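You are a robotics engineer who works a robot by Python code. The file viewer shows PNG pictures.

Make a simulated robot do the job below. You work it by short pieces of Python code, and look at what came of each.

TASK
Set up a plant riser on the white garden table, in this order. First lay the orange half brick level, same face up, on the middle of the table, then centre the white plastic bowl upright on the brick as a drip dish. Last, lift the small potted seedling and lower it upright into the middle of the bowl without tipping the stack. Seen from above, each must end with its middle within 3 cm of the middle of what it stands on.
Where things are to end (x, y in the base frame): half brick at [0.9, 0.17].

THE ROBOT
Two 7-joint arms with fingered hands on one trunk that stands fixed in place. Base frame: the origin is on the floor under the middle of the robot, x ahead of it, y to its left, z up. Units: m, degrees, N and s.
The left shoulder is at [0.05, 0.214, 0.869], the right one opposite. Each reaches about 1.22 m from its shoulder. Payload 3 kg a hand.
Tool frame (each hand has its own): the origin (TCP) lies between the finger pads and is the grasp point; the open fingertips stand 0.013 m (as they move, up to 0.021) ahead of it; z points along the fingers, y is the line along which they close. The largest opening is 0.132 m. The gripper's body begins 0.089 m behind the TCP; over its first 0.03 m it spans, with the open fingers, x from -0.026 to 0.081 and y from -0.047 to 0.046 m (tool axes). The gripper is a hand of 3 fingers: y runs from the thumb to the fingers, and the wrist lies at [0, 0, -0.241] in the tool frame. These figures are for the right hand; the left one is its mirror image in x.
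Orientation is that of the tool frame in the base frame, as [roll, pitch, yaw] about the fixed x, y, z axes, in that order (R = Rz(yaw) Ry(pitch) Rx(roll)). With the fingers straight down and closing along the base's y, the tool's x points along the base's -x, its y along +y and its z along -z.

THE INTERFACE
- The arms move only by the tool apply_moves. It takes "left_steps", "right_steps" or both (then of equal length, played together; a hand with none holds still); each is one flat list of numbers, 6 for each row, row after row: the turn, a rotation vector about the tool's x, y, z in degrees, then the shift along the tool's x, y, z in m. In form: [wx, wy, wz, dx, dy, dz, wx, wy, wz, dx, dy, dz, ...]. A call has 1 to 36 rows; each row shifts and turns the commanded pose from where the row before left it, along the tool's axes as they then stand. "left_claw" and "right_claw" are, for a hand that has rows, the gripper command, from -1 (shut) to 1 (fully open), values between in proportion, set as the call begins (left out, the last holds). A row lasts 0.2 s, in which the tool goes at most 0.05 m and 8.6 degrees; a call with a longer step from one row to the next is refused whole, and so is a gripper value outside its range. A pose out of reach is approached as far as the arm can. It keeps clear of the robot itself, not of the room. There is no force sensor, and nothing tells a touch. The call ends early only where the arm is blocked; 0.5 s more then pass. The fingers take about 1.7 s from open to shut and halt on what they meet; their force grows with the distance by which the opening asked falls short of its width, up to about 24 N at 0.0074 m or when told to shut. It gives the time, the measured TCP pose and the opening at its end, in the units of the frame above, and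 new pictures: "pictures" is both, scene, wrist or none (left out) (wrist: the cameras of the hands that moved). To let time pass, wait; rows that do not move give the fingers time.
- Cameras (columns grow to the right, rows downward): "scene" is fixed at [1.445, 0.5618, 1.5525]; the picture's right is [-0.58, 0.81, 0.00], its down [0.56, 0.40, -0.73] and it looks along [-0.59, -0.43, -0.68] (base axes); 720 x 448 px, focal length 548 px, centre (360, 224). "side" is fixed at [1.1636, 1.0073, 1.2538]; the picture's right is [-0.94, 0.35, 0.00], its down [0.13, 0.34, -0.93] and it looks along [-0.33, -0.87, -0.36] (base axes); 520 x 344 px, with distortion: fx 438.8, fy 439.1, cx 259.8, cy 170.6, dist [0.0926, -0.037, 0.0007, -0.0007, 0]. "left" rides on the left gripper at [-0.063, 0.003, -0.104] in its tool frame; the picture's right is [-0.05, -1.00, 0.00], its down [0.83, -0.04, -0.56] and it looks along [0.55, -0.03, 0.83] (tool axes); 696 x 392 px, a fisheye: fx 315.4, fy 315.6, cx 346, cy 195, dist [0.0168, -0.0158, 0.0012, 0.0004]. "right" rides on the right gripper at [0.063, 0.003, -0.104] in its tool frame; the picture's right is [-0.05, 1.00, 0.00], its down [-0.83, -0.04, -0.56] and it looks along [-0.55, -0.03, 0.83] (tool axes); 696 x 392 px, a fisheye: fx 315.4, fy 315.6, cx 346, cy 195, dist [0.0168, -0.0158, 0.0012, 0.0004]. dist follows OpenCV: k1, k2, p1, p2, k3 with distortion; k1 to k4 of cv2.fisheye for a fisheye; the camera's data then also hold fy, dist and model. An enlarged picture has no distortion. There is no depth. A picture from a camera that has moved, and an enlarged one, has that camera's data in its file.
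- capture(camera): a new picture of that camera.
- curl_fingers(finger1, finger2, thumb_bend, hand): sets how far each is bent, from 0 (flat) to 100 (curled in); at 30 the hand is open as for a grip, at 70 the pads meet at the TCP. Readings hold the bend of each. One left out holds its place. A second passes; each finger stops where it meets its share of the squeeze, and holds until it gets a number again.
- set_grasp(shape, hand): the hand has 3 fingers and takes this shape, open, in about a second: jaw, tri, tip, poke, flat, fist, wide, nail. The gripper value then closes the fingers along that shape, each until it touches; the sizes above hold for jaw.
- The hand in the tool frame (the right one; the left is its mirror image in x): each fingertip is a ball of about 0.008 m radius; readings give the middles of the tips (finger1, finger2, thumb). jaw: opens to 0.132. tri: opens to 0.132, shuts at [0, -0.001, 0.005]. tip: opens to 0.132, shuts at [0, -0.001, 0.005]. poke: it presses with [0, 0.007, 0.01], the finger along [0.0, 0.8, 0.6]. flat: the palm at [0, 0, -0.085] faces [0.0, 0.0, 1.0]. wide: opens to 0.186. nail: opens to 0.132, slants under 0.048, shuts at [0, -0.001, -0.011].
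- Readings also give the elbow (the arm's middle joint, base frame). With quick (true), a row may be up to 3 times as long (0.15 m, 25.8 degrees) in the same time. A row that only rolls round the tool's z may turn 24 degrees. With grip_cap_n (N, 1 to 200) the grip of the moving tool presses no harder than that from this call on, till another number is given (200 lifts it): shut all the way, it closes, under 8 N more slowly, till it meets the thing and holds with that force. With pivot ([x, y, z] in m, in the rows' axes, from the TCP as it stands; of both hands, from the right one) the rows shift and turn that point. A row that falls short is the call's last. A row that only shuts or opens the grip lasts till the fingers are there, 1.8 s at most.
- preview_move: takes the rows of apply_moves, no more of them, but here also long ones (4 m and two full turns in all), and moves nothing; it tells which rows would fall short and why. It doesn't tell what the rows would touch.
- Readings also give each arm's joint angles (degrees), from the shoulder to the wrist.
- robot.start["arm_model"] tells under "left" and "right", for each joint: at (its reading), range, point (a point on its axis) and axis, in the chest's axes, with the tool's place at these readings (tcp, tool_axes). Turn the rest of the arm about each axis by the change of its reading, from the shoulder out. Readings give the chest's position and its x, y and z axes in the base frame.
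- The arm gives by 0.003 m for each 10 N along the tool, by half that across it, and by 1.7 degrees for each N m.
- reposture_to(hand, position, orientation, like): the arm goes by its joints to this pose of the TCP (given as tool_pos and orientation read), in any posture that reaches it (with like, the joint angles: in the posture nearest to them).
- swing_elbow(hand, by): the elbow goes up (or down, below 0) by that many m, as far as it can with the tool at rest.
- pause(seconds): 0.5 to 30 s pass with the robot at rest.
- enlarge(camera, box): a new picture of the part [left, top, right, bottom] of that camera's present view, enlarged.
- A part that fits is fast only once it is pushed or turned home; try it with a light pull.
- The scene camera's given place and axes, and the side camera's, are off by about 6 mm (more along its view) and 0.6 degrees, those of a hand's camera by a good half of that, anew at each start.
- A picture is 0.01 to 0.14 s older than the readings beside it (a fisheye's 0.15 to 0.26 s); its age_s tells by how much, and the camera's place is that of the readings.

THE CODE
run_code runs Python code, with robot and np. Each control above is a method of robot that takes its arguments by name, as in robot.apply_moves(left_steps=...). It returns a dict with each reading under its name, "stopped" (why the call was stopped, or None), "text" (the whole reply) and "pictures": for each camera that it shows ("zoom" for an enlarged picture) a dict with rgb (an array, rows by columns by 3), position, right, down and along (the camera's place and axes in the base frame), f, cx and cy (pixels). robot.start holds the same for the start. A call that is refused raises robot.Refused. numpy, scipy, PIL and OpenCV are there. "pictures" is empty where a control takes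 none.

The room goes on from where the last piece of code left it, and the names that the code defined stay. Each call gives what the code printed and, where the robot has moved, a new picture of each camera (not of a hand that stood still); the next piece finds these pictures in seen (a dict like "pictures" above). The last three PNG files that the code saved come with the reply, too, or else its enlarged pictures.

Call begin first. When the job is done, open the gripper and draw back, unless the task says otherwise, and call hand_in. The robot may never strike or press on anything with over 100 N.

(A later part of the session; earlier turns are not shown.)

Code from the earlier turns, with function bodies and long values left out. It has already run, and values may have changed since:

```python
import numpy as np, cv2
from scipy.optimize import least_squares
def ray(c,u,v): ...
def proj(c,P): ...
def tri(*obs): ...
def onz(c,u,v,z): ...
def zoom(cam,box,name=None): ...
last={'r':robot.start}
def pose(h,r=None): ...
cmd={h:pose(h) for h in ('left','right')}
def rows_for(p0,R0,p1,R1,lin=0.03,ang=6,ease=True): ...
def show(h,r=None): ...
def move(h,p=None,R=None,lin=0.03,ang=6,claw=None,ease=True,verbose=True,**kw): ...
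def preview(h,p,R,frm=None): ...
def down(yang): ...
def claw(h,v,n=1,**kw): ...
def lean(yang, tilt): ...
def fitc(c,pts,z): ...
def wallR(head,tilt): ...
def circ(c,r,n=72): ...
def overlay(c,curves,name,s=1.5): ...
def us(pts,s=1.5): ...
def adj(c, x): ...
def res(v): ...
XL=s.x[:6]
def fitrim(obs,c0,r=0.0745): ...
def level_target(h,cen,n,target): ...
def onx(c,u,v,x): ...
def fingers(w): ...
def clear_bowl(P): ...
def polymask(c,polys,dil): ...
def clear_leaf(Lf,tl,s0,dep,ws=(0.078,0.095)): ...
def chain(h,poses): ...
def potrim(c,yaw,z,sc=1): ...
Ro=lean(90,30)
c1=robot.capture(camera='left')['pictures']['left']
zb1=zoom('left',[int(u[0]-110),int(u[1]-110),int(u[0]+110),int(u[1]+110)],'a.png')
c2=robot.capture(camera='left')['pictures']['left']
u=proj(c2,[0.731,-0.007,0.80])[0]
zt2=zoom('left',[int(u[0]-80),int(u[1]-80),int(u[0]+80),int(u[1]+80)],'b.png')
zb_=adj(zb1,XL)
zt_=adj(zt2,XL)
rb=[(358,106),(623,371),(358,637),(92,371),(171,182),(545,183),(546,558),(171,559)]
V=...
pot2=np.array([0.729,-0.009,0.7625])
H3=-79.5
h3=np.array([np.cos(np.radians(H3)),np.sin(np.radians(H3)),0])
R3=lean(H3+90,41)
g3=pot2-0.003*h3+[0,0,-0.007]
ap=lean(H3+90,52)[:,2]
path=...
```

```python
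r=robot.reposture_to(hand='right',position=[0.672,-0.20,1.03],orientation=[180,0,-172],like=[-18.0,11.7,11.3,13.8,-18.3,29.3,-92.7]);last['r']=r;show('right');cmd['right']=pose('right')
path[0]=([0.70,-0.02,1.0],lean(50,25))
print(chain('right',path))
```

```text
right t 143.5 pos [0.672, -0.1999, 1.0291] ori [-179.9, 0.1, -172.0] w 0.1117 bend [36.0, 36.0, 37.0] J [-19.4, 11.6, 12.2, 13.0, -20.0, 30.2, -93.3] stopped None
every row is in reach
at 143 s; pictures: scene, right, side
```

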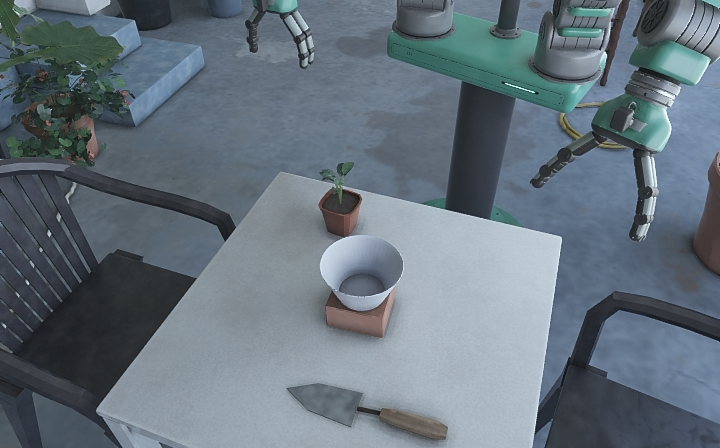

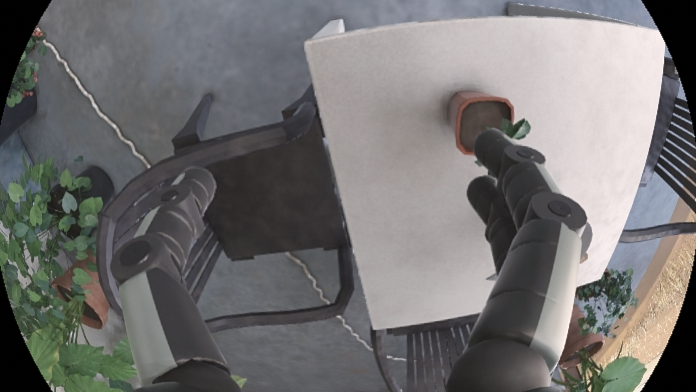

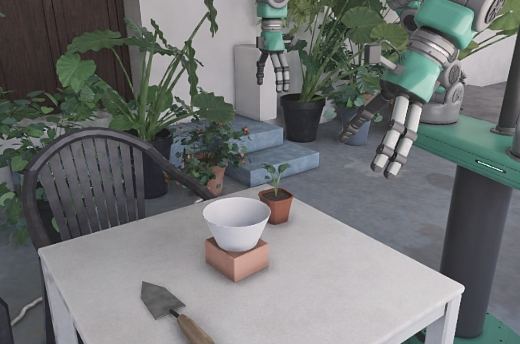

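```python
for p,R in path[:3]:
    r=move('right',p,R,lin=0.022,ang=6)
    if r['stopped']:break
robot.pause(seconds=1)
cr=robot.capture(camera='right')['pictures']['right'];overlay(cr,[potrim(pot2,10.5,0.7625,0.96),potrim(pot2,10.5,0.688,0.69)],'a.png')
```

```text
right t 146.3 pos [0.7002, -0.0209, 1.001] ori [-180.0, 24.8, 139.8] w 0.1117 bend [36.0, 36.0, 37.0] J [-18.1, 12.0, -7.4, 16.5, -11.9, 22.6, -18.4] stopped None
  err [ 0.0002 -0.0009  0.001 ] [ 0.1288  0.153  -0.2   ]
right t 149.0 pos [0.7085, 0.0832, 0.9012] ori [-179.7, 41.0, 100.8] w 0.1117 bend [36.0, 36.0, 37.0] J [-41.5, 27.1, 0.0, -0.4, -39.5, 39.3, 17.1] stopped None
  err [-0.0015 -0.0018  0.0012] [-0.0418  0.2225  0.1032]
right t 150.7 pos [0.7135, 0.0718, 0.818] ori [-179.6, 41.1, 100.8] w 0.1117 bend [36.0, 36.0, 37.0] J [-42.6, 27.4, 1.8, 2.8, -37.3, 35.3, 24.0] stopped None
  err [-0.0006  0.0004  0.0009] [-0.154   0.278   0.0373]
at 152 s; pictures: scene, right, side, a.png
```

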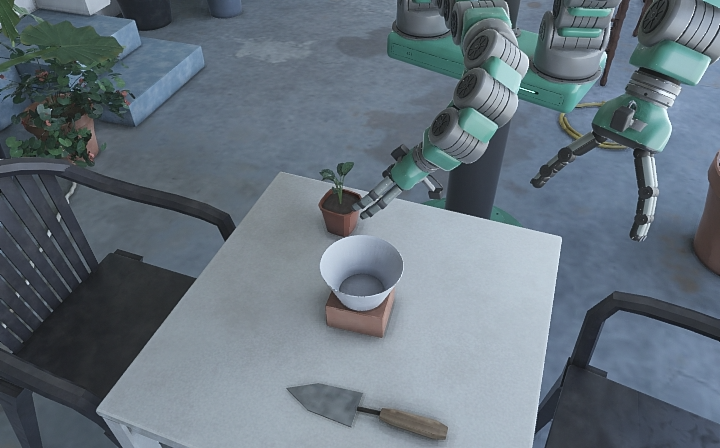

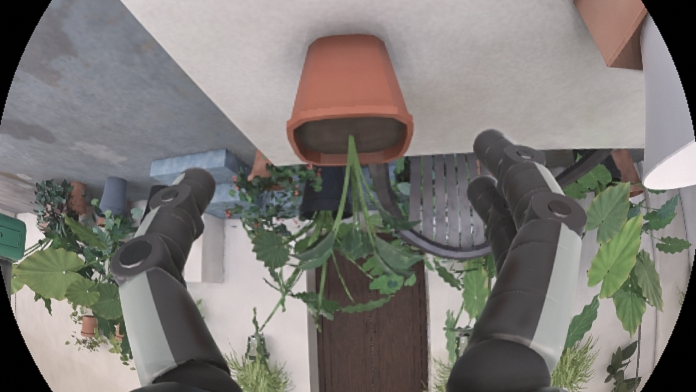

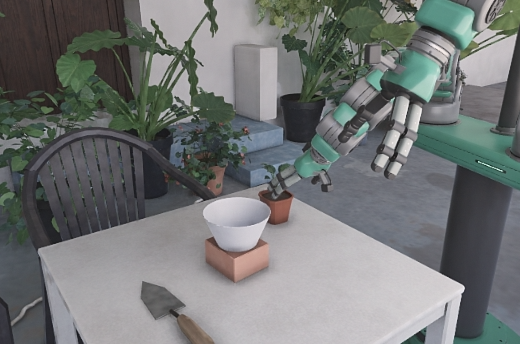

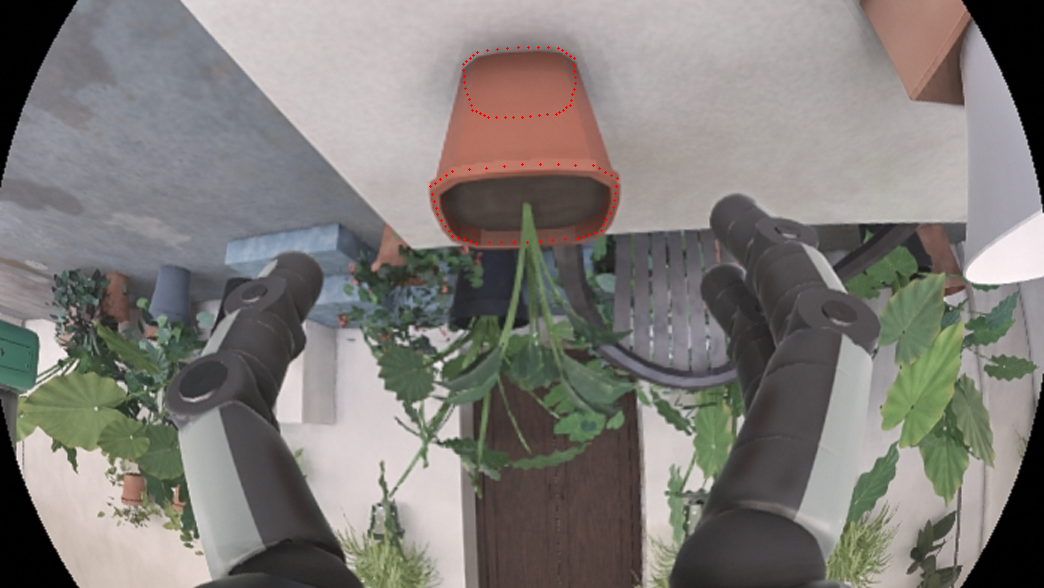

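```python
r=move('right',g3-0.04*ap,R3,lin=0.012,claw=0.58)
r=move('right',g3,R3,lin=0.008)
cr=robot.capture(camera='right')['pictures']['right'];overlay(cr,[potrim(pot2,10.5,0.7625,0.96)],'a.png')
zs=zoom('scene',[295,140,405,245],'b.png');zd=zoom('side',[240,140,330,230],'c.png')
```

```text
right t 153.6 pos [0.7223, 0.0247, 0.7819] ori [-179.6, 41.1, 100.8] w 0.1038 bend [39.0, 38.0, 39.0] J [-44.2, 26.5, 5.5, 5.9, -39.2, 31.5, 26.1] stopped None
  err [-0.0004 -0.0002  0.0018] [-0.154   0.278   0.0373]
right t 155.2 pos [0.7273, -0.0062, 0.7571] ori [-179.7, 41.0, 100.6] w 0.1038 bend [39.0, 38.0, 39.0] J [-43.2, 26.2, 6.6, 7.6, -40.6, 29.5, 27.7] stopped None
  err [-0.0012 -0.0001  0.0016] [-0.0415  0.2226 -0.0968]
at 155 s; pictures: scene, right, side, a.png, b.png, c.png
```

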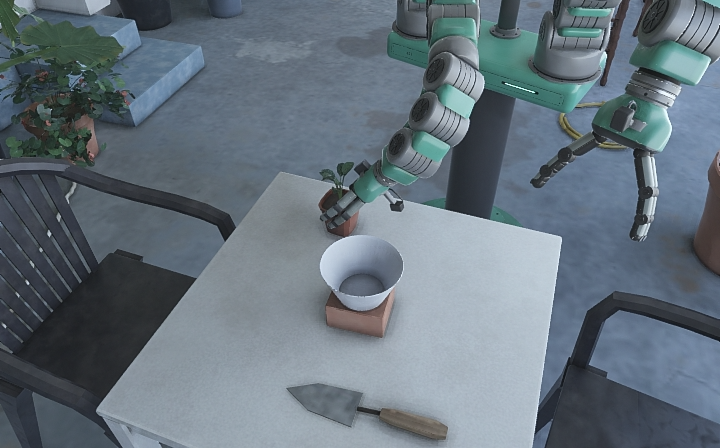

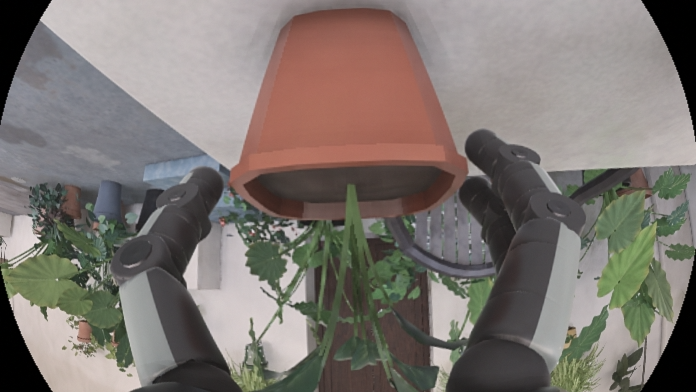

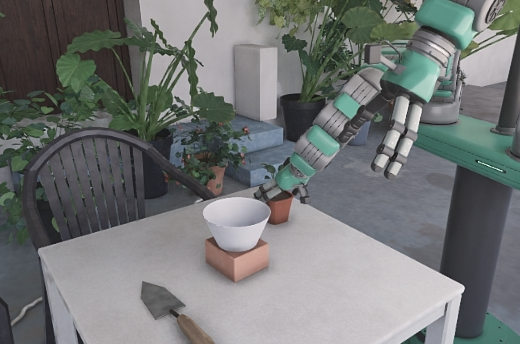

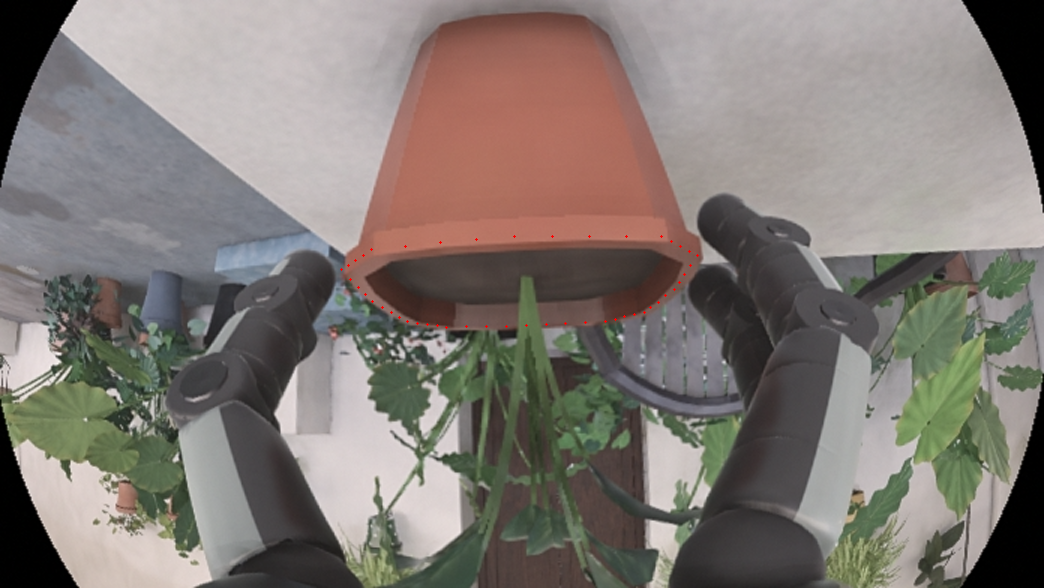

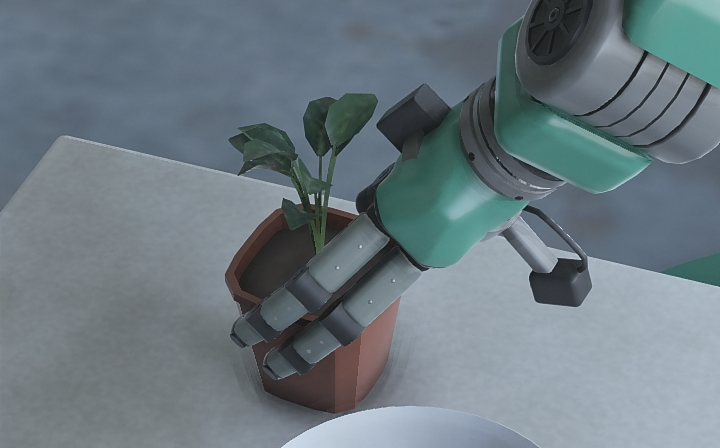

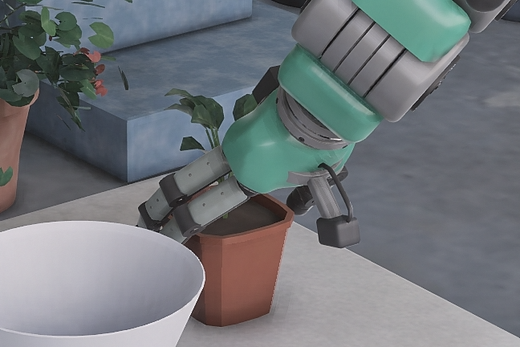

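```python
g3b=g3+0.0028*R3[:,1]+[0,0,-0.003]
r=move('right',g3b,R3,lin=0.003)
claw('right',0.35,3)
claw('right',-1,5,grip_cap_n=12)
pg2=pose('right')
cg2=robot.capture(camera='right')['pictures']['right'];overlay(cg2,[potrim(pot2,10.5,0.7625,0.96)],'a.png')
zs=zoom('scene',[295,140,405,245],'b.png')
```

```text
right t 156.1 pos [0.7323, -0.006, 0.7538] ori [-179.6, 41.0, 101.0] w 0.1038 bend [39.0, 38.0, 39.0] J [-43.0, 26.5, 6.5, 7.2, -40.3, 29.6, 27.2] stopped None
  err [ 0.0011 -0.0005  0.0013] [-0.0563  0.2966  0.2376]
right t 157.6 pos [0.7324, -0.0059, 0.7542] ori [-179.7, 41.1, 100.9] w 0.0875 bend [43.0, 43.0, 43.0] J [-43.0, 26.5, 6.5, 7.2, -40.3, 29.6, 27.2] stopped None
[[0.0117, 0.0518, 0.005], [-0.0118, 0.0522, 0.0056], [-0.0001, -0.0544, 0.0045]]
right t 159.2 pos [0.7324, -0.006, 0.7539] ori [-179.7, 41.1, 100.9] w 0.0758 bend [48.0, 47.0, 47.0] J [-43.1, 26.5, 6.5, 7.2, -40.3, 29.6, 27.3] stopped None
[[0.0118, 0.044, 0.0053], [-0.0117, 0.0479, 0.0049], [-0.0007, -0.0472, 0.0044]]
at 159 s; pictures: scene, right, side, a.png, b.png
```

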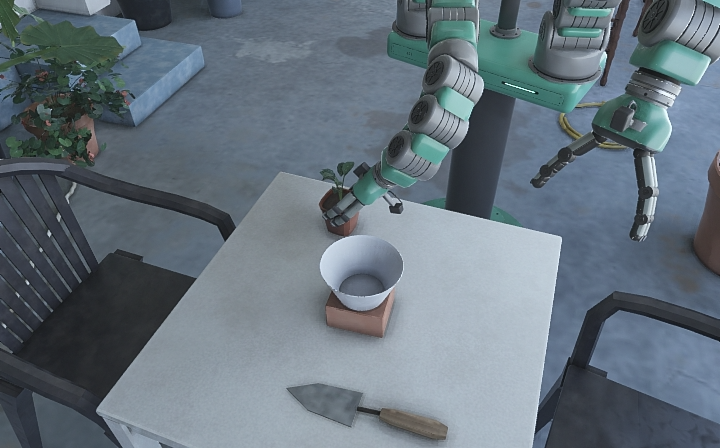

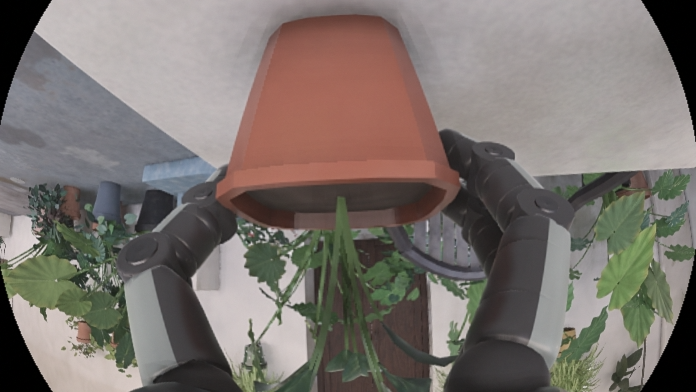

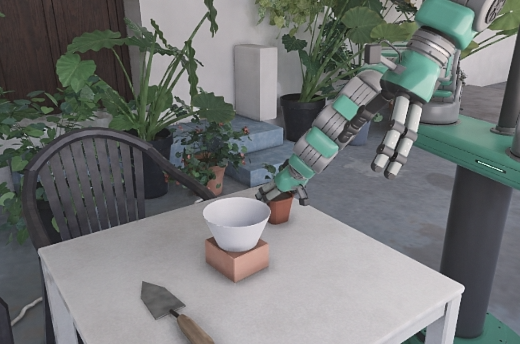

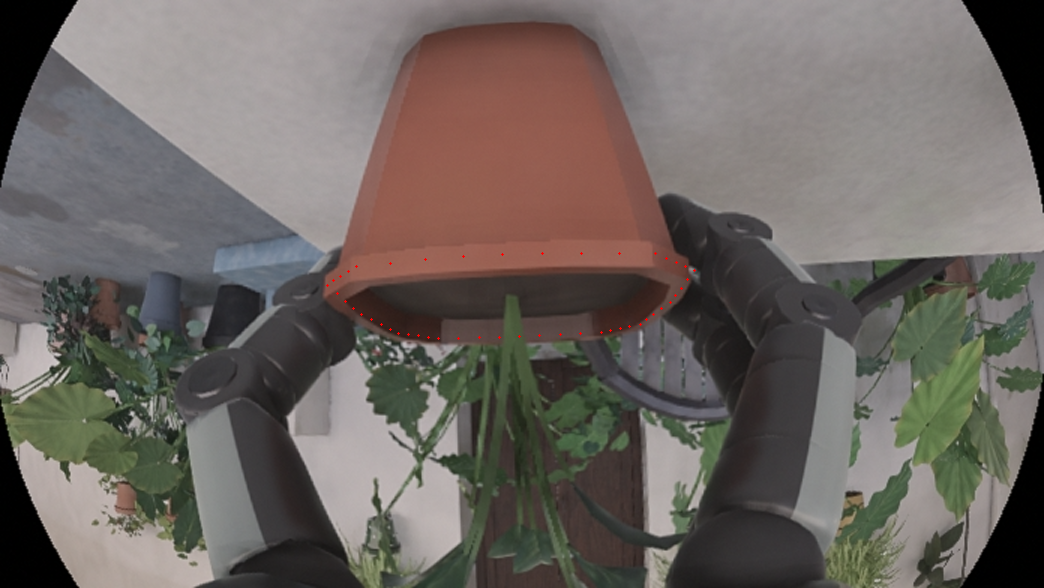

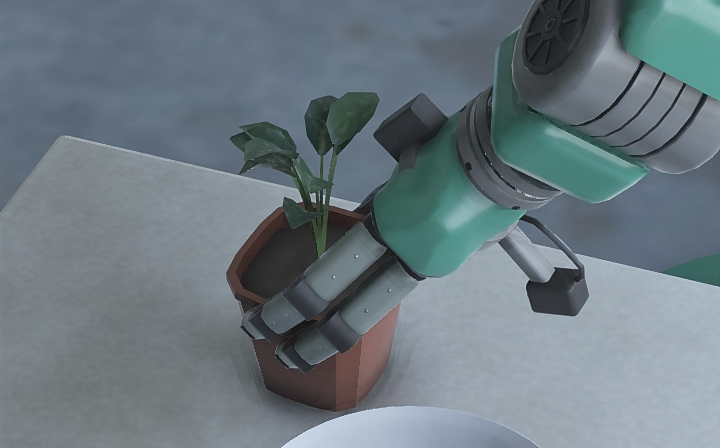

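```python
claw('right',-1,2,grip_cap_n=15)
r=move('right',g3b+[0,0,0.02],R3,lin=0.005);print(r['right_fingertips'])
robot.pause(seconds=1)
c=robot.capture(camera='right')['pictures']['right'];overlay(c,[potrim(pot2,10.5,0.7825,0.96)],'a.png')
zs=zoom('scene',[295,140,405,245],'b.png')
```

```text
right t 159.9 pos [0.7325, -0.0059, 0.7538] ori [-179.8, 41.1, 100.8] w 0.0755 bend [48.0, 47.0, 47.0] J [-43.1, 26.5, 6.5, 7.2, -40.4, 29.6, 27.3] stopped None
[[0.0118, 0.044, 0.0053], [-0.0117, 0.0454, 0.0052], [-0.0007, -0.0472, 0.0044]]
right t 161.3 pos [0.7313, -0.0063, 0.773] ori [-179.7, 41.1, 100.9] w 0.0748 bend [48.0, 47.0, 48.0] J [-42.7, 25.9, 6.2, 7.3, -40.5, 30.0, 26.5] stopped None
  err [ 0.0001 -0.0008  0.0005] [-0.1403  0.2037  0.203 ]
[[0.0118, 0.044, 0.0053], [-0.0117, 0.0454, 0.0052], [-0.0007, -0.0472, 0.0044]]
at 162 s; pictures: scene, right, side, a.png, b.png
```

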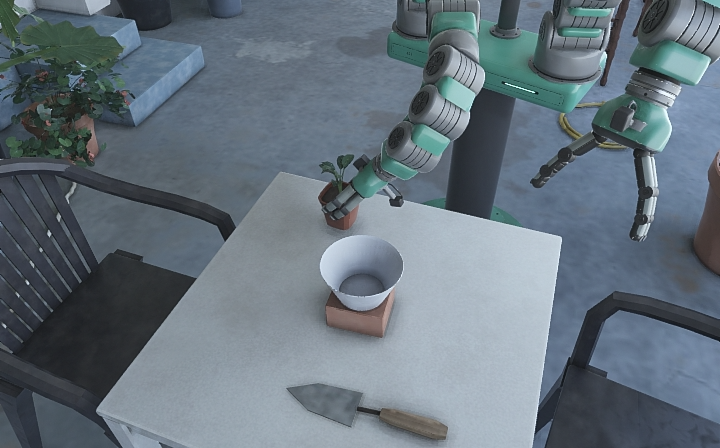

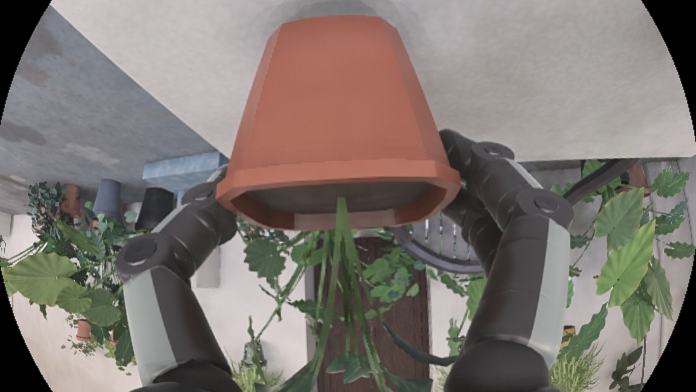

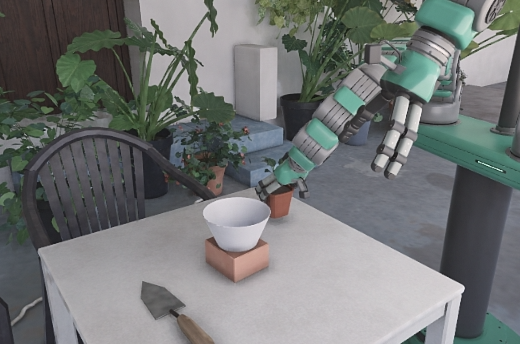

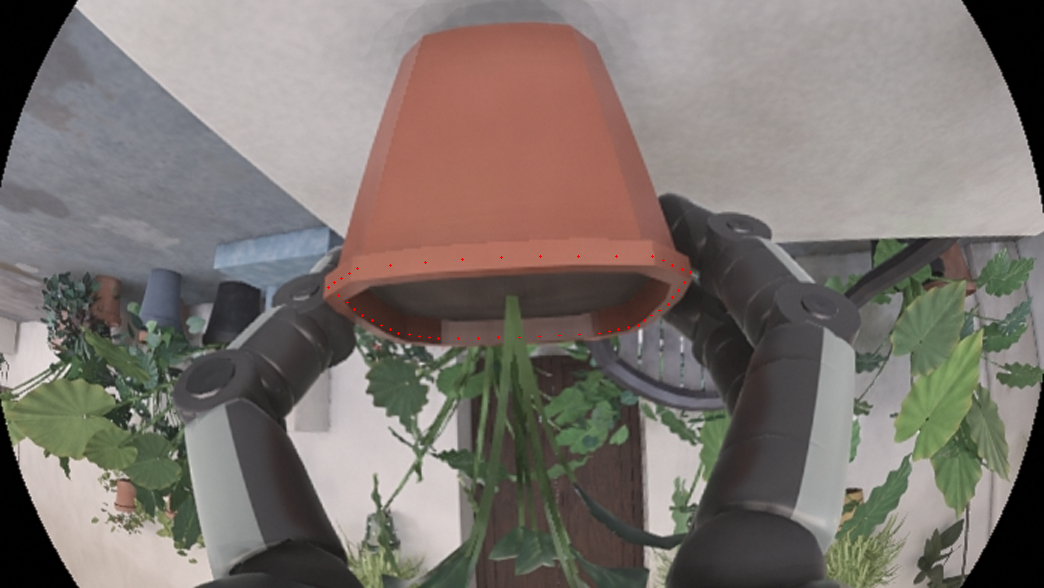

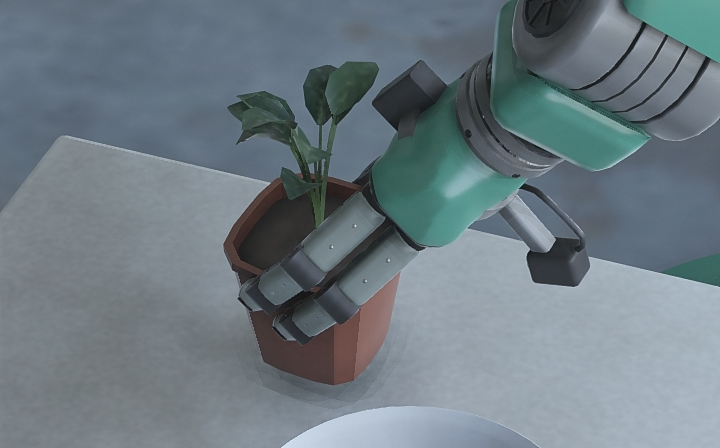

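```python
off=pg2[1].T@(pot2-pg2[0]);print(off);off[1]=-0.0015
H4=15;h4=np.array([np.cos(np.radians(H4)),np.sin(np.radians(H4)),0]);R4=lean(H4+90,41)
bowl2=np.array([0.899,0.171,0.823])
tgt=bowl2[:2]+0.002*h4[:2]
g4=np.r_[tgt-(R4@off)[:2],0.817];print(g4)
Rm=lean(60,41)
path=[([0.76,0.0,0.78],Rm),([0.80,0.0,0.80],R4),([0.80,0.01,0.915],R4),([*g4[:2],0.915],R4),(g4,R4),(g4-0.12*R4[:,2],R4)]
t=chain('right',path);print(t)
if t.startswith('every'):
    for p,R in path[:4]:
        r=move('right',p,R,lin=0.012,ang=4)
        if r['stopped']:break
    zs=zoom('scene',[285,165,435,340],'b.png');zd=zoom('side',[170,120,320,290],'c.png')
```

```text
[-0.0074 -0.0039 -0.0049]
[0.8983 0.1724 0.817 ]
every row is in reach
right t 165.8 pos [0.7592, -0.0002, 0.7804] ori [179.9, 40.6, 149.8] w 0.0745 bend [48.0, 47.0, 48.0] J [-29.0, 18.4, -2.1, 20.9, -61.8, 12.7, 22.4] stopped None
  err [-0.0008 -0.0002  0.0004] [ 0.2661  0.3081 -0.1347]
right t 169.0 pos [0.7983, -0.0006, 0.7998] ori [180.0, 40.8, -165.1] w 0.0742 bend [48.0, 47.0, 48.0] J [12.1, 14.5, -30.5, 20.7, -76.8, -5.4, 29.2] stopped None
  err [-0.0017 -0.0006 -0.0002] [-0.0516  0.1932 -0.1   ]
right t 171.7 pos [0.7993, 0.0105, 0.9151] ori [180.0, 40.9, -165.0] w 0.0745 bend [48.0, 47.0, 48.0] J [6.1, 11.6, -23.9, 20.7, -109.0, -7.4, 53.9] stopped None
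  err [-0.0007  0.0005  0.0001] [-0.0259  0.0966  0.    ]
right t 174.6 pos [0.8624, 0.1134, 0.9142] ori [180.0, 40.9, -165.0] w 0.0753 bend [48.0, 47.0, 47.0] J [12.9, 18.0, -26.7, 9.8, -164.4, -12.2, 110.0] stopped None
  err [-0.0359 -0.059  -0.0008] [-0.0259  0.0966  0.    ]
at 175 s; pictures: scene, right, side, b.png, c.png
```

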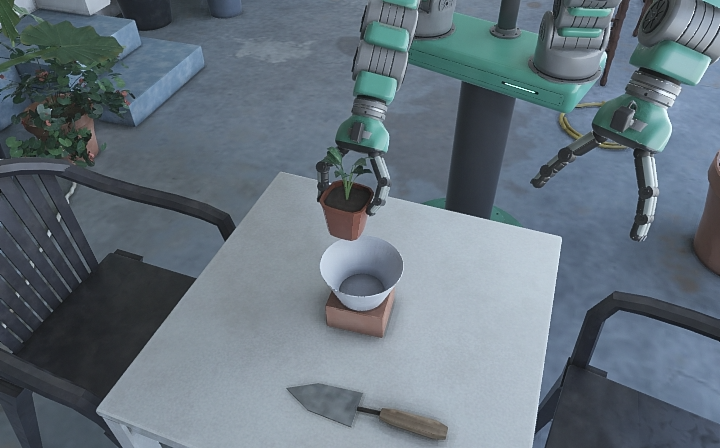

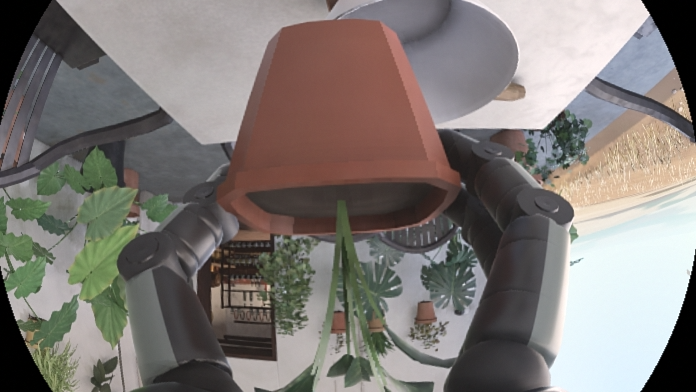

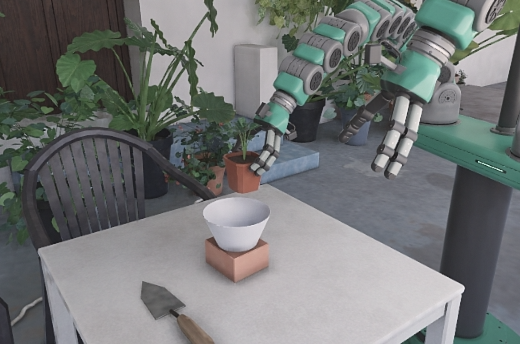

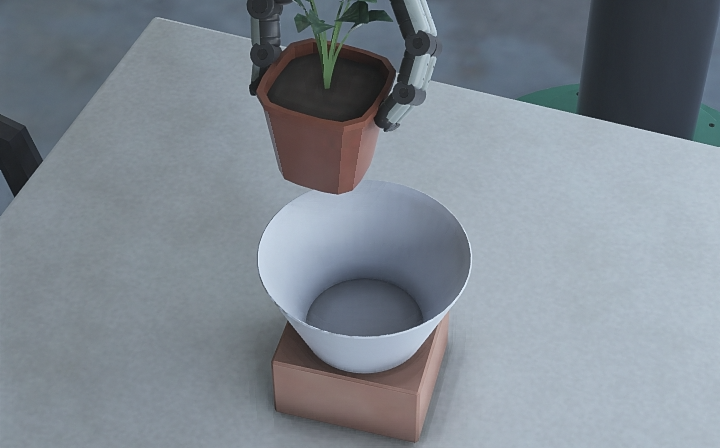

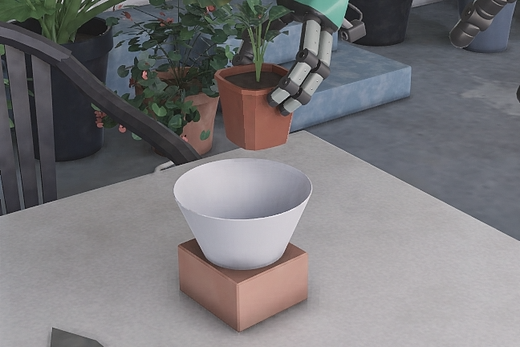

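```python
print(last['r']['text'])
pm,Rm_=pose('right');cmd['right']=(pm,R4)
def fine(h,poses,lin=0.03,ang=6):
    p0,R0=cmd[h];rows=[]
    for p,R in poses:
        p=np.array(p,float);rows+=rows_for(p0,R0,p,R,lin,ang,False);p0,R0=p,R
    t=robot.preview_move(**{h+'_steps':[float(x) for x in np.concatenate(rows)]})['text'];return len(rows),t[:330]
for H in (25,35,45,55):
    R=lean(H+90,41)
    print(H,fine('right',[(pm,R),([0.898,0.172,0.915],R),([0.898,0.172,0.815],R),(np.array([0.898,0.172,0.815])-0.12*R[:,2],R)],0.02,5))
```

```text
t: 174.6
left_tool_pos: [0.7995, 0.4812, 1.0512]
left_orientation: [179.8, 30.3, 169.7]
left_gripper_width: 0.1316
left_shape: jaw
left_bend: [30.0, 30.0, 29.0]
left_fingertips: [[-0.0113, 0.0736, 0.0048], [0.0117, 0.0735, 0.0042], [-0.0004, -0.0758, 0.0042]]
left_joint angles: [30.3, 15.0, -2.4, 11.3, 22.8, 22.0, 48.5]
left_elbow: [0.4302, 0.4031, 1.3365]
right_tool_pos: [0.8624, 0.1134, 0.9142]
right_orientation: [180.0, 40.9, -165.0]
right_gripper_width: 0.0753
right_shape: jaw
right_bend: [48.0, 47.0, 47.0]
right_fingertips: [[0.0118, 0.044, 0.0053], [-0.0117, 0.0454, 0.0052], [-0.0007, -0.0472, 0.0044]]
right_joint angles: [12.9, 18.0, -26.7, 9.8, -164.4, -12.2, 110.0]
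right_elbow: [0.4661, -0.0379, 1.2092]
right hand out of reach, approached as far as the arm can: row 12 (row 12: joint 5 at its end (1 is at the shoulder); short by 0.01 m and 0.0 degrees)
right joints allow a turn about the tool's z of: [60.0, -280.0]
chest position: [-0.0002, 0.0001, 0.9531]
chest axes: [[1.0, 0.0001, 0.0], [-0.0001, 1.0, 0.0], [0.0, 0.0, 1.0]]
25 (17, 'right hand would fall short: row 5, 6, 8, 10, 11 (row 5: joint 5 at its end (1 is at the shoulder); short by 0.011 m and 0.0 degrees; another posture of the arm reaches the last pose)\nright fingertips at the last pose, as now bent (base frame): [[0.802, 0.176, 0.896], [0.818, 0.185, 0.912], [0.848, 0.097, 0.905]]')
35 (19, 'every row is in reach\nright fingertips at the last pose, as now bent (base frame): [[0.803, 0.159, 0.896], [0.816, 0.171, 0.912], [0.862, 0.089, 0.905]]')
45 (21, 'every row is in reach\nright fingertips at the last pose, as now bent (base frame): [[0.806, 0.143, 0.896], [0.818, 0.157, 0.912], [0.877, 0.085, 0.904]]')
55 (23, 'every row is in reach\nright fingertips at the last pose, as now bent (base frame): [[0.813, 0.128, 0.896], [0.821, 0.144, 0.912], [0.892, 0.082, 0.904]]')
at 175 s; pictures: scene, side
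```

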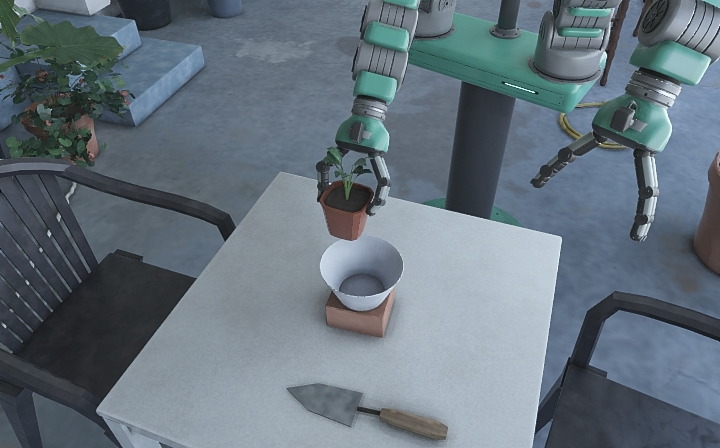

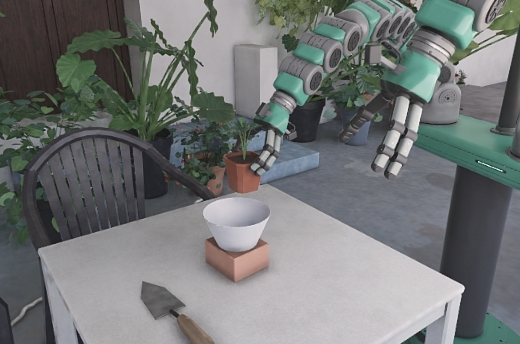

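```python
H4=46;h4=np.array([np.cos(np.radians(H4)),np.sin(np.radians(H4)),0]);R4=lean(H4+90,41)
tgt=bowl2[:2]+0.002*h4[:2]
g4=np.r_[tgt-(R4@off)[:2],0.817];print(g4)
r=move('right',pm,R4,ang=3)
r=move('right',[*g4[:2],0.912],R4,lin=0.008)
print([x for x in r['text'].split('\n') if 'reach' in x])
robot.pause(seconds=0.5)
zs=zoom('scene',[300,175,425,320],'b.png');zd=zoom('side',[175,135,305,285],'c.png')
c=robot.capture(camera='right')['pictures']['right'];p,R=pose('right');pc_=p+R@off
overlay(c,[potrim(pc_,H4,pc_[2],0.96),circ(bowl2,0.0745)],'a.png')
```

```text
[0.8977 0.1718 0.817 ]
right t 177.5 pos [0.8605, 0.1125, 0.9166] ori [179.8, 41.0, -134.2] w 0.0753 bend [48.0, 47.0, 47.0] J [27.9, 21.5, -28.5, 4.8, -140.0, -16.1, 61.1] stopped None
  err [-0.0019 -0.0009  0.0024] [ 0.105   0.1084 -0.0688]
right t 179.9 pos [0.897, 0.1709, 0.9135] ori [179.6, 41.1, -134.3] w 0.0752 bend [48.0, 47.0, 47.0] J [6.7, 24.5, -16.9, 3.5, -154.2, -17.3, 64.3] stopped None
  err [-0.0007 -0.0009  0.0015] [ 0.2819  0.1468 -0.0373]
[]
at 180 s; pictures: scene, right, side, b.png, c.png, a.png
```

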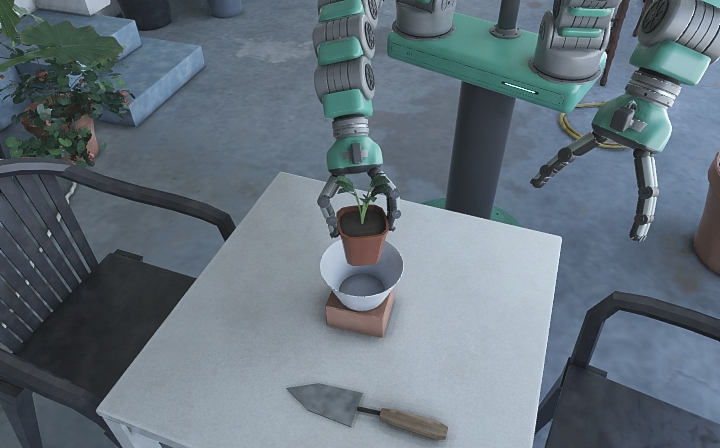

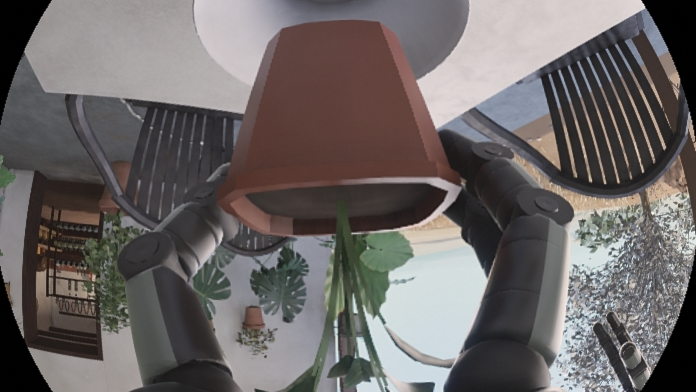

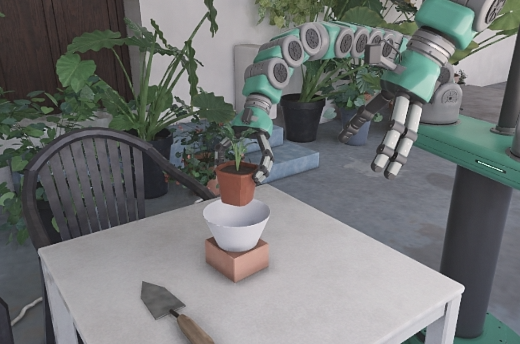

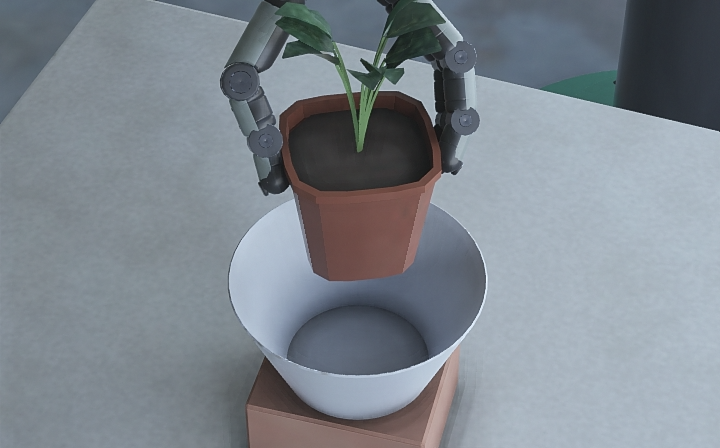

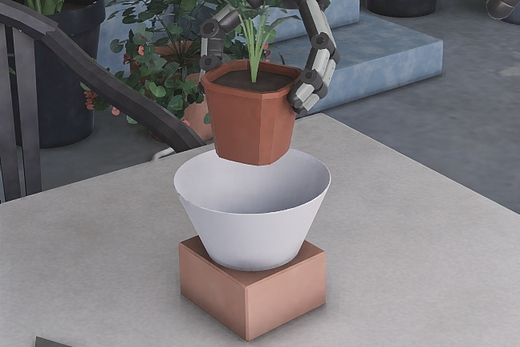

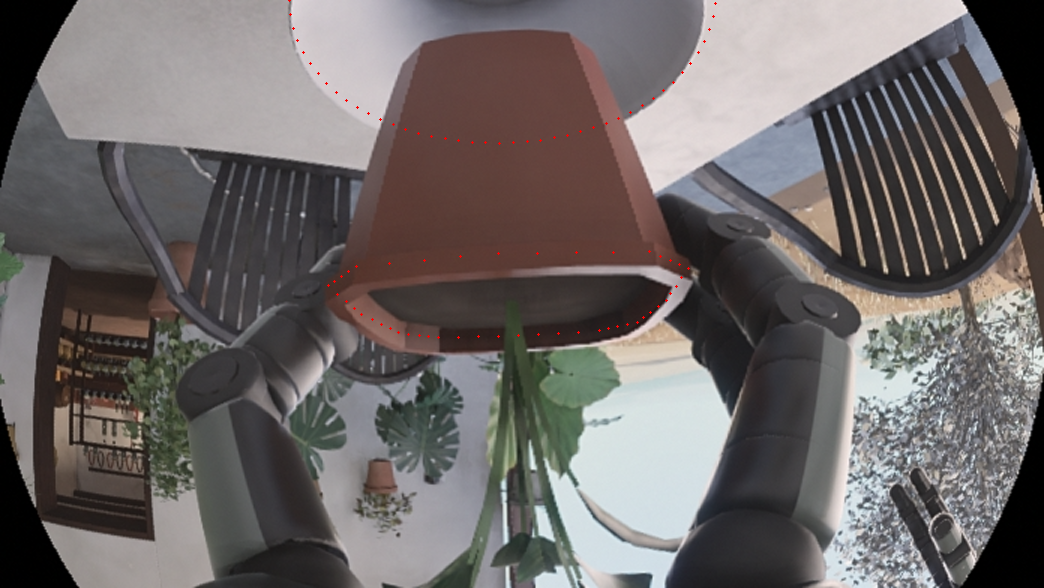

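```python
Rl=lean(40,75)
print(fine('left',[([0.75,0.37,0.93],Rl)],0.03,7))
r=move('left',[0.75,0.37,0.93],Rl,lin=0.025,ang=6)
c=robot.capture(camera='left')['pictures']['left'];u=proj(c,[0.899,0.171,0.87])[0];print(u)
zq=zoom('left',[int(u[0]-90),int(u[1]-90),int(u[0]+90),int(u[1]+90)],'a.png')
zs=zoom('scene',[320,195,405,300],'b.png');zd=zoom('side',[195,150,280,235],'c.png')
```

```text
(9, 'every row is in reach\nleft fingertips at the last pose, as now bent (base frame): [[0.812, 0.412, 0.941], [0.808, 0.417, 0.918], [0.694, 0.32, 0.929]]')
left t 183.2 pos [0.7494, 0.3714, 0.9298] ori [177.7, 75.1, 127.3] w 0.1316 bend [30.0, 30.0, 29.0] J [5.1, 18.2, 29.8, 15.5, 42.4, 25.8, -34.5] stopped None
  err [-0.0006  0.0014 -0.0002] [ 0.2925 -0.5258 -0.4778]
[356.5892  58.5128]
Traceback (most recent call last):
  File "code57", line 6, in <module>
    zq=zoom('left',[int(u[0]-90),int(u[1]-90),int(u[0]+90),int(u[1]+90)],'a.png')
  File "code2", line 39, in zoom
    z=robot.enlarge(camera=cam,box=box)['pictures']['zoom']
      ~~~~~~~~~~~~~^^^^^^^^^^^^^^^^^^^^
Refused: -31 is not a number from 0 to 392
at 183 s; pictures: scene, left, side
```

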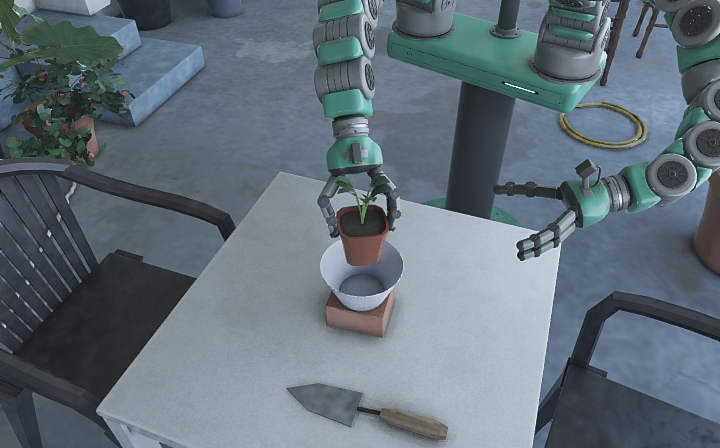

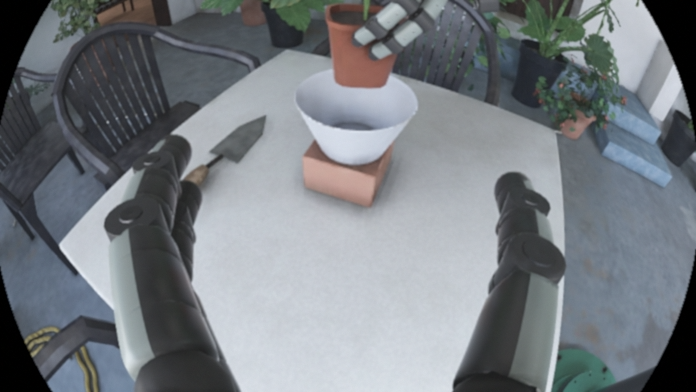

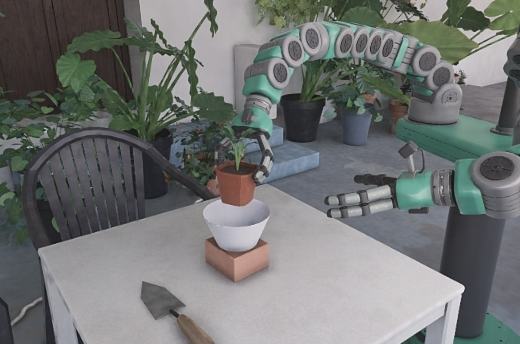

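```python
print(fine('right',[(g4,R4),(g4-0.12*R4[:,2],R4)],0.01,5))
r=move('right',[*g4[:2],0.875],R4,lin=0.008)
print([x for x in r['text'].split('\n') if 'reach' in x])
robot.pause(seconds=0.5)
zq=zoom('left',[270,5,450,185],'a.png')
zs=zoom('scene',[310,215,415,320],'b.png');zd=zoom('side',[190,165,285,255],'c.png')
```

```text
(22, 'every row is in reach\nright fingertips at the last pose, as now bent (base frame): [[0.806, 0.141, 0.898], [0.818, 0.156, 0.914], [0.878, 0.084, 0.907]]')
right t 185.0 pos [0.8959, 0.171, 0.8763] ori [179.6, 41.1, -134.3] w 0.0752 bend [48.0, 47.0, 47.0] J [3.8, 24.4, -15.4, 5.5, -151.8, -15.1, 59.8] stopped None
  err [-0.0018 -0.0008  0.0013] [ 0.2819  0.1468 -0.0373]
[]
at 186 s; pictures: scene, right, side, a.png, b.png, c.png
```

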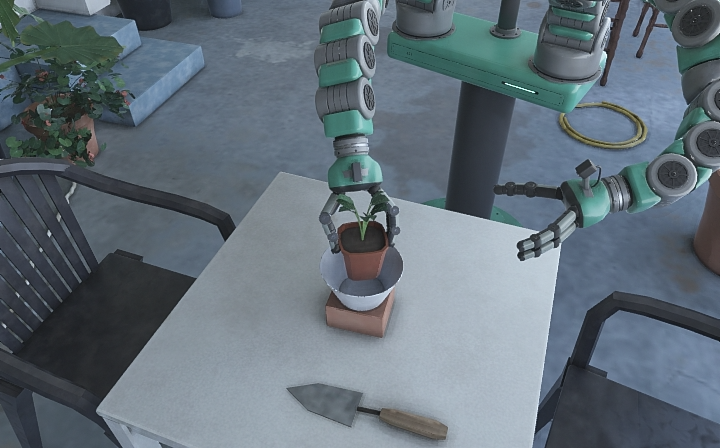

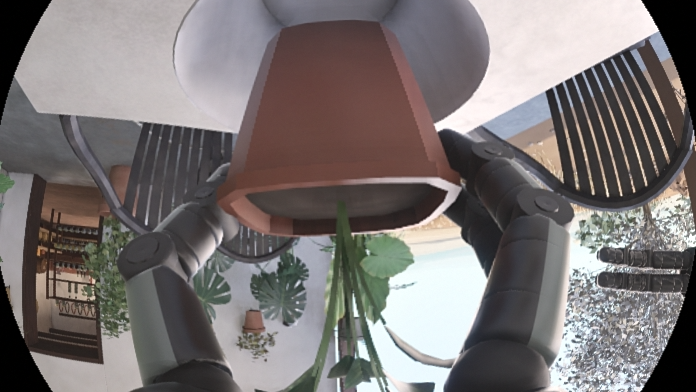

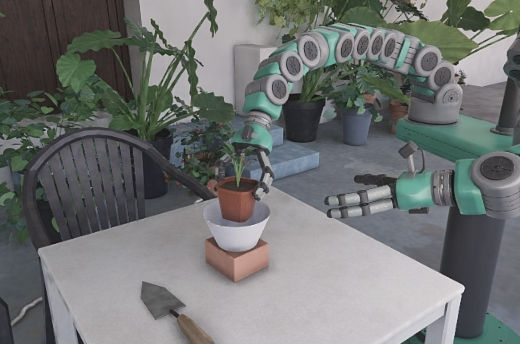

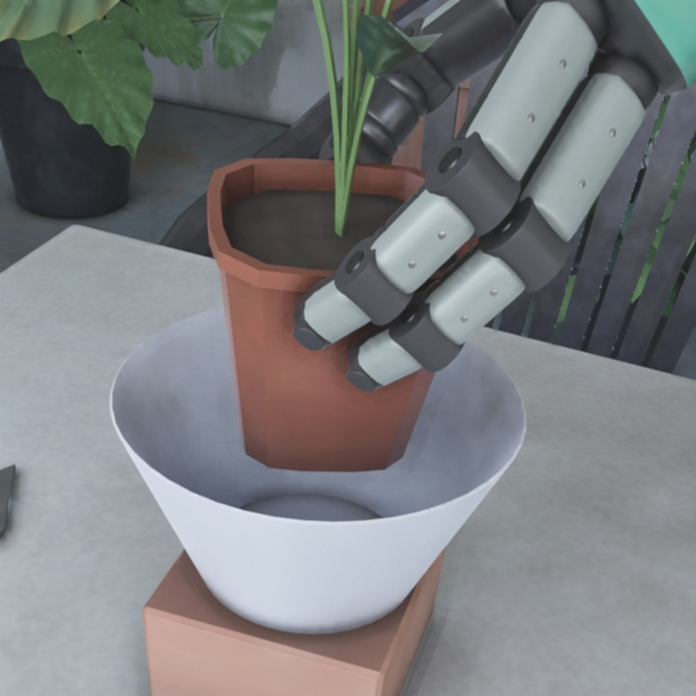

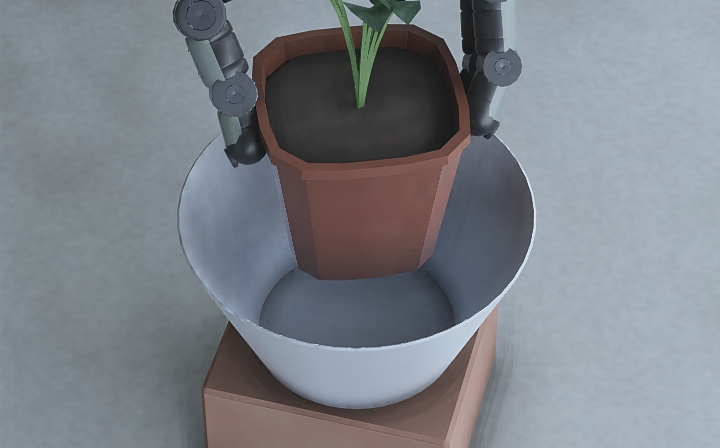

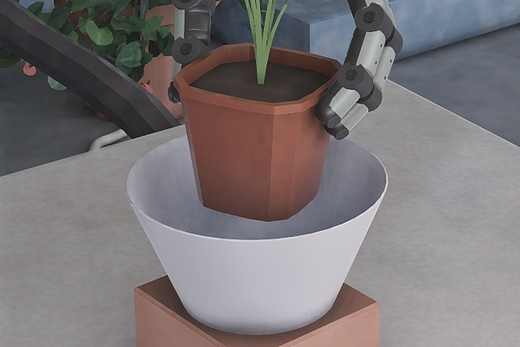

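```python
zq_=adj(zq,XL)
rq=[(110,402),(130,355),(190,317),(490,358),(526,425),(495,478),(420,512),(330,521),(230,507),(150,465)]
rs=[(178,220),(195,165),(520,165),(535,215),(510,285),(440,333),(352,348),(270,333),(205,285)]
rd=[(126,186),(150,155),(360,150),(388,183),(360,217),(300,236),(255,239),(200,233),(150,214)]
def align(c,pts,cen):
    # turn the camera a little so the bowl rim is seen where it is taken to be
    f=lambda x:np.array([np.linalg.norm(onz(adj(c,np.r_[x,0,0,0,0]),*q,cen[2])[:2]-cen[:2])-0.0745 for q in pts])*1000
    s=least_squares(f,[0,0.]);print(s.x,np.round(s.fun,1));return adj(c,np.r_[s.x,0,0,0,0])
aq,as_,ad=align(zq_,rq,bowl2),align(zs,rs,bowl2),align(zd,rd,bowl2)
l4=np.array([-h4[1],h4[0],0])
def rel(t):P=t[0]-bowl2;return np.array([P@h4,P@l4,t[0][2]]),t[1]
print('stem',rel(tri((aq,339,235),(as_,361,107),(ad,261,83))))
print('base',rel(tri((aq,245,453),(as_,419,269),(ad,270,221))),rel(tri((aq,272,468),(as_,432,255),(ad,287,219))))
print('base',rel(tri((as_,318,279),(ad,203,206))),rel(tri((aq,385,469),(ad,317,197))))
print('rim',rel(tri((aq,218,251),(as_,447,155),(ad,275,105))),rel(tri((aq,256,269),(as_,470,135),(ad,299,103))))
print('rim',rel(tri((aq,213,172),(as_,306,163),(ad,187,88))),rel(tri((aq,245,159),(as_,279,149),(ad,176,80))))
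p,R=pose('right');print('tcp',rel((p,0)),[rel((p+R@f,0))[0] for f in np.array(last['r']['right_fingertips'])])
```

```text
[ 0.0638 -0.0036] [ 0.2 -0.1 -0.6 -1.9  0.2  0.5 -0.2 -1.1 -0.8 -1.4]
[-0.0212 -0.1111] [ 1.   0.3  0.8  0.6  0.4 -0.2 -0.3  0.6  0.2]
[0.119  0.1184] [ 0.7 -2.3 -4.9 -0.1  0.5 -0.3 -1.4 -2.5 -2.1]
stem (array([-0.0031,  0.0019,  0.881 ]), [0.0005, 0.0005, 0.0006])
base (array([0.0284, 0.021 , 0.8136]), [0.0002, 0.0002, 0.0002]) (array([0.0198, 0.0279, 0.8119]), [0.0005, 0.0007, 0.0007])
base (array([ 0.0269, -0.0215,  0.8138]), [0.0004, 0.0004]) (array([-0.0213,  0.0267,  0.8077]), [0.0012, 0.0012])
rim (array([0.0365, 0.0293, 0.8884]), [0.0004, 0.0003, 0.0003]) (array([0.0268, 0.0399, 0.8878]), [0.0005, 0.001, 0.0012])
rim (array([ 0.0341, -0.0258,  0.8894]), [0.0012, 0.002, 0.0012]) (array([ 0.0241, -0.0363,  0.889 ]), [0.0002, 0.002, 0.002])
tcp (array([-0.0022,  0.0022,  0.8763]), 0) [array([-0.0075,  0.0463,  0.8648]), array([0.0101, 0.0476, 0.8803]), array([ 0.0012, -0.045 ,  0.8732])]
at 186 s; pictures: none, as the robot has not moved
```

```python
R5=lean(H4+90,39.2)
g5=g4+0.0045*h4-0.0015*l4
print(fine('right',[([*g5[:2],0.865],R5),([*g5[:2],0.81],R5),(np.array([*g5[:2],0.81])-0.12*R5[:,2],R5)],0.01,5))
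r=move('right',[*g5[:2],0.865],R5,lin=0.005,ang=1)
r=move('right',[*g5[:2],0.825],R5,lin=0.005)
print([x for x in r['text'].split('\n') if 'reach' in x])
robot.pause(seconds=0.5)
zq=zoom('left',[270,5,450,185],'a.png')
zs=zoom('scene',[310,215,415,320],'b.png');zd=zoom('side',[190,165,285,255],'c.png')
```

```text
(20, 'every row is in reach\nright fingertips at the last pose, as now bent (base frame): [[0.812, 0.145, 0.894], [0.823, 0.16, 0.909], [0.883, 0.088, 0.902]]')
right t 186.8 pos [0.9003, 0.1727, 0.8671] ori [179.7, 39.3, -134.3] w 0.0752 bend [48.0, 47.0, 47.0] J [0.9, 25.4, -13.5, 4.4, -155.8, -16.3, 61.5] stopped None
  err [-0.0016 -0.0013  0.0021] [ 0.2336  0.097  -0.1102]
right t 189.1 pos [0.9001, 0.1739, 0.8271] ori [179.7, 39.3, -134.2] w 0.0752 bend [48.0, 47.0, 47.0] J [0.9, 26.1, -13.7, 5.0, -155.5, -14.9, 59.9] stopped None
  err [-0.0018 -0.0001  0.0021] [ 0.2335  0.0972 -0.0102]
[]
at 190 s; pictures: scene, right, side, a.png, b.png, c.png
```

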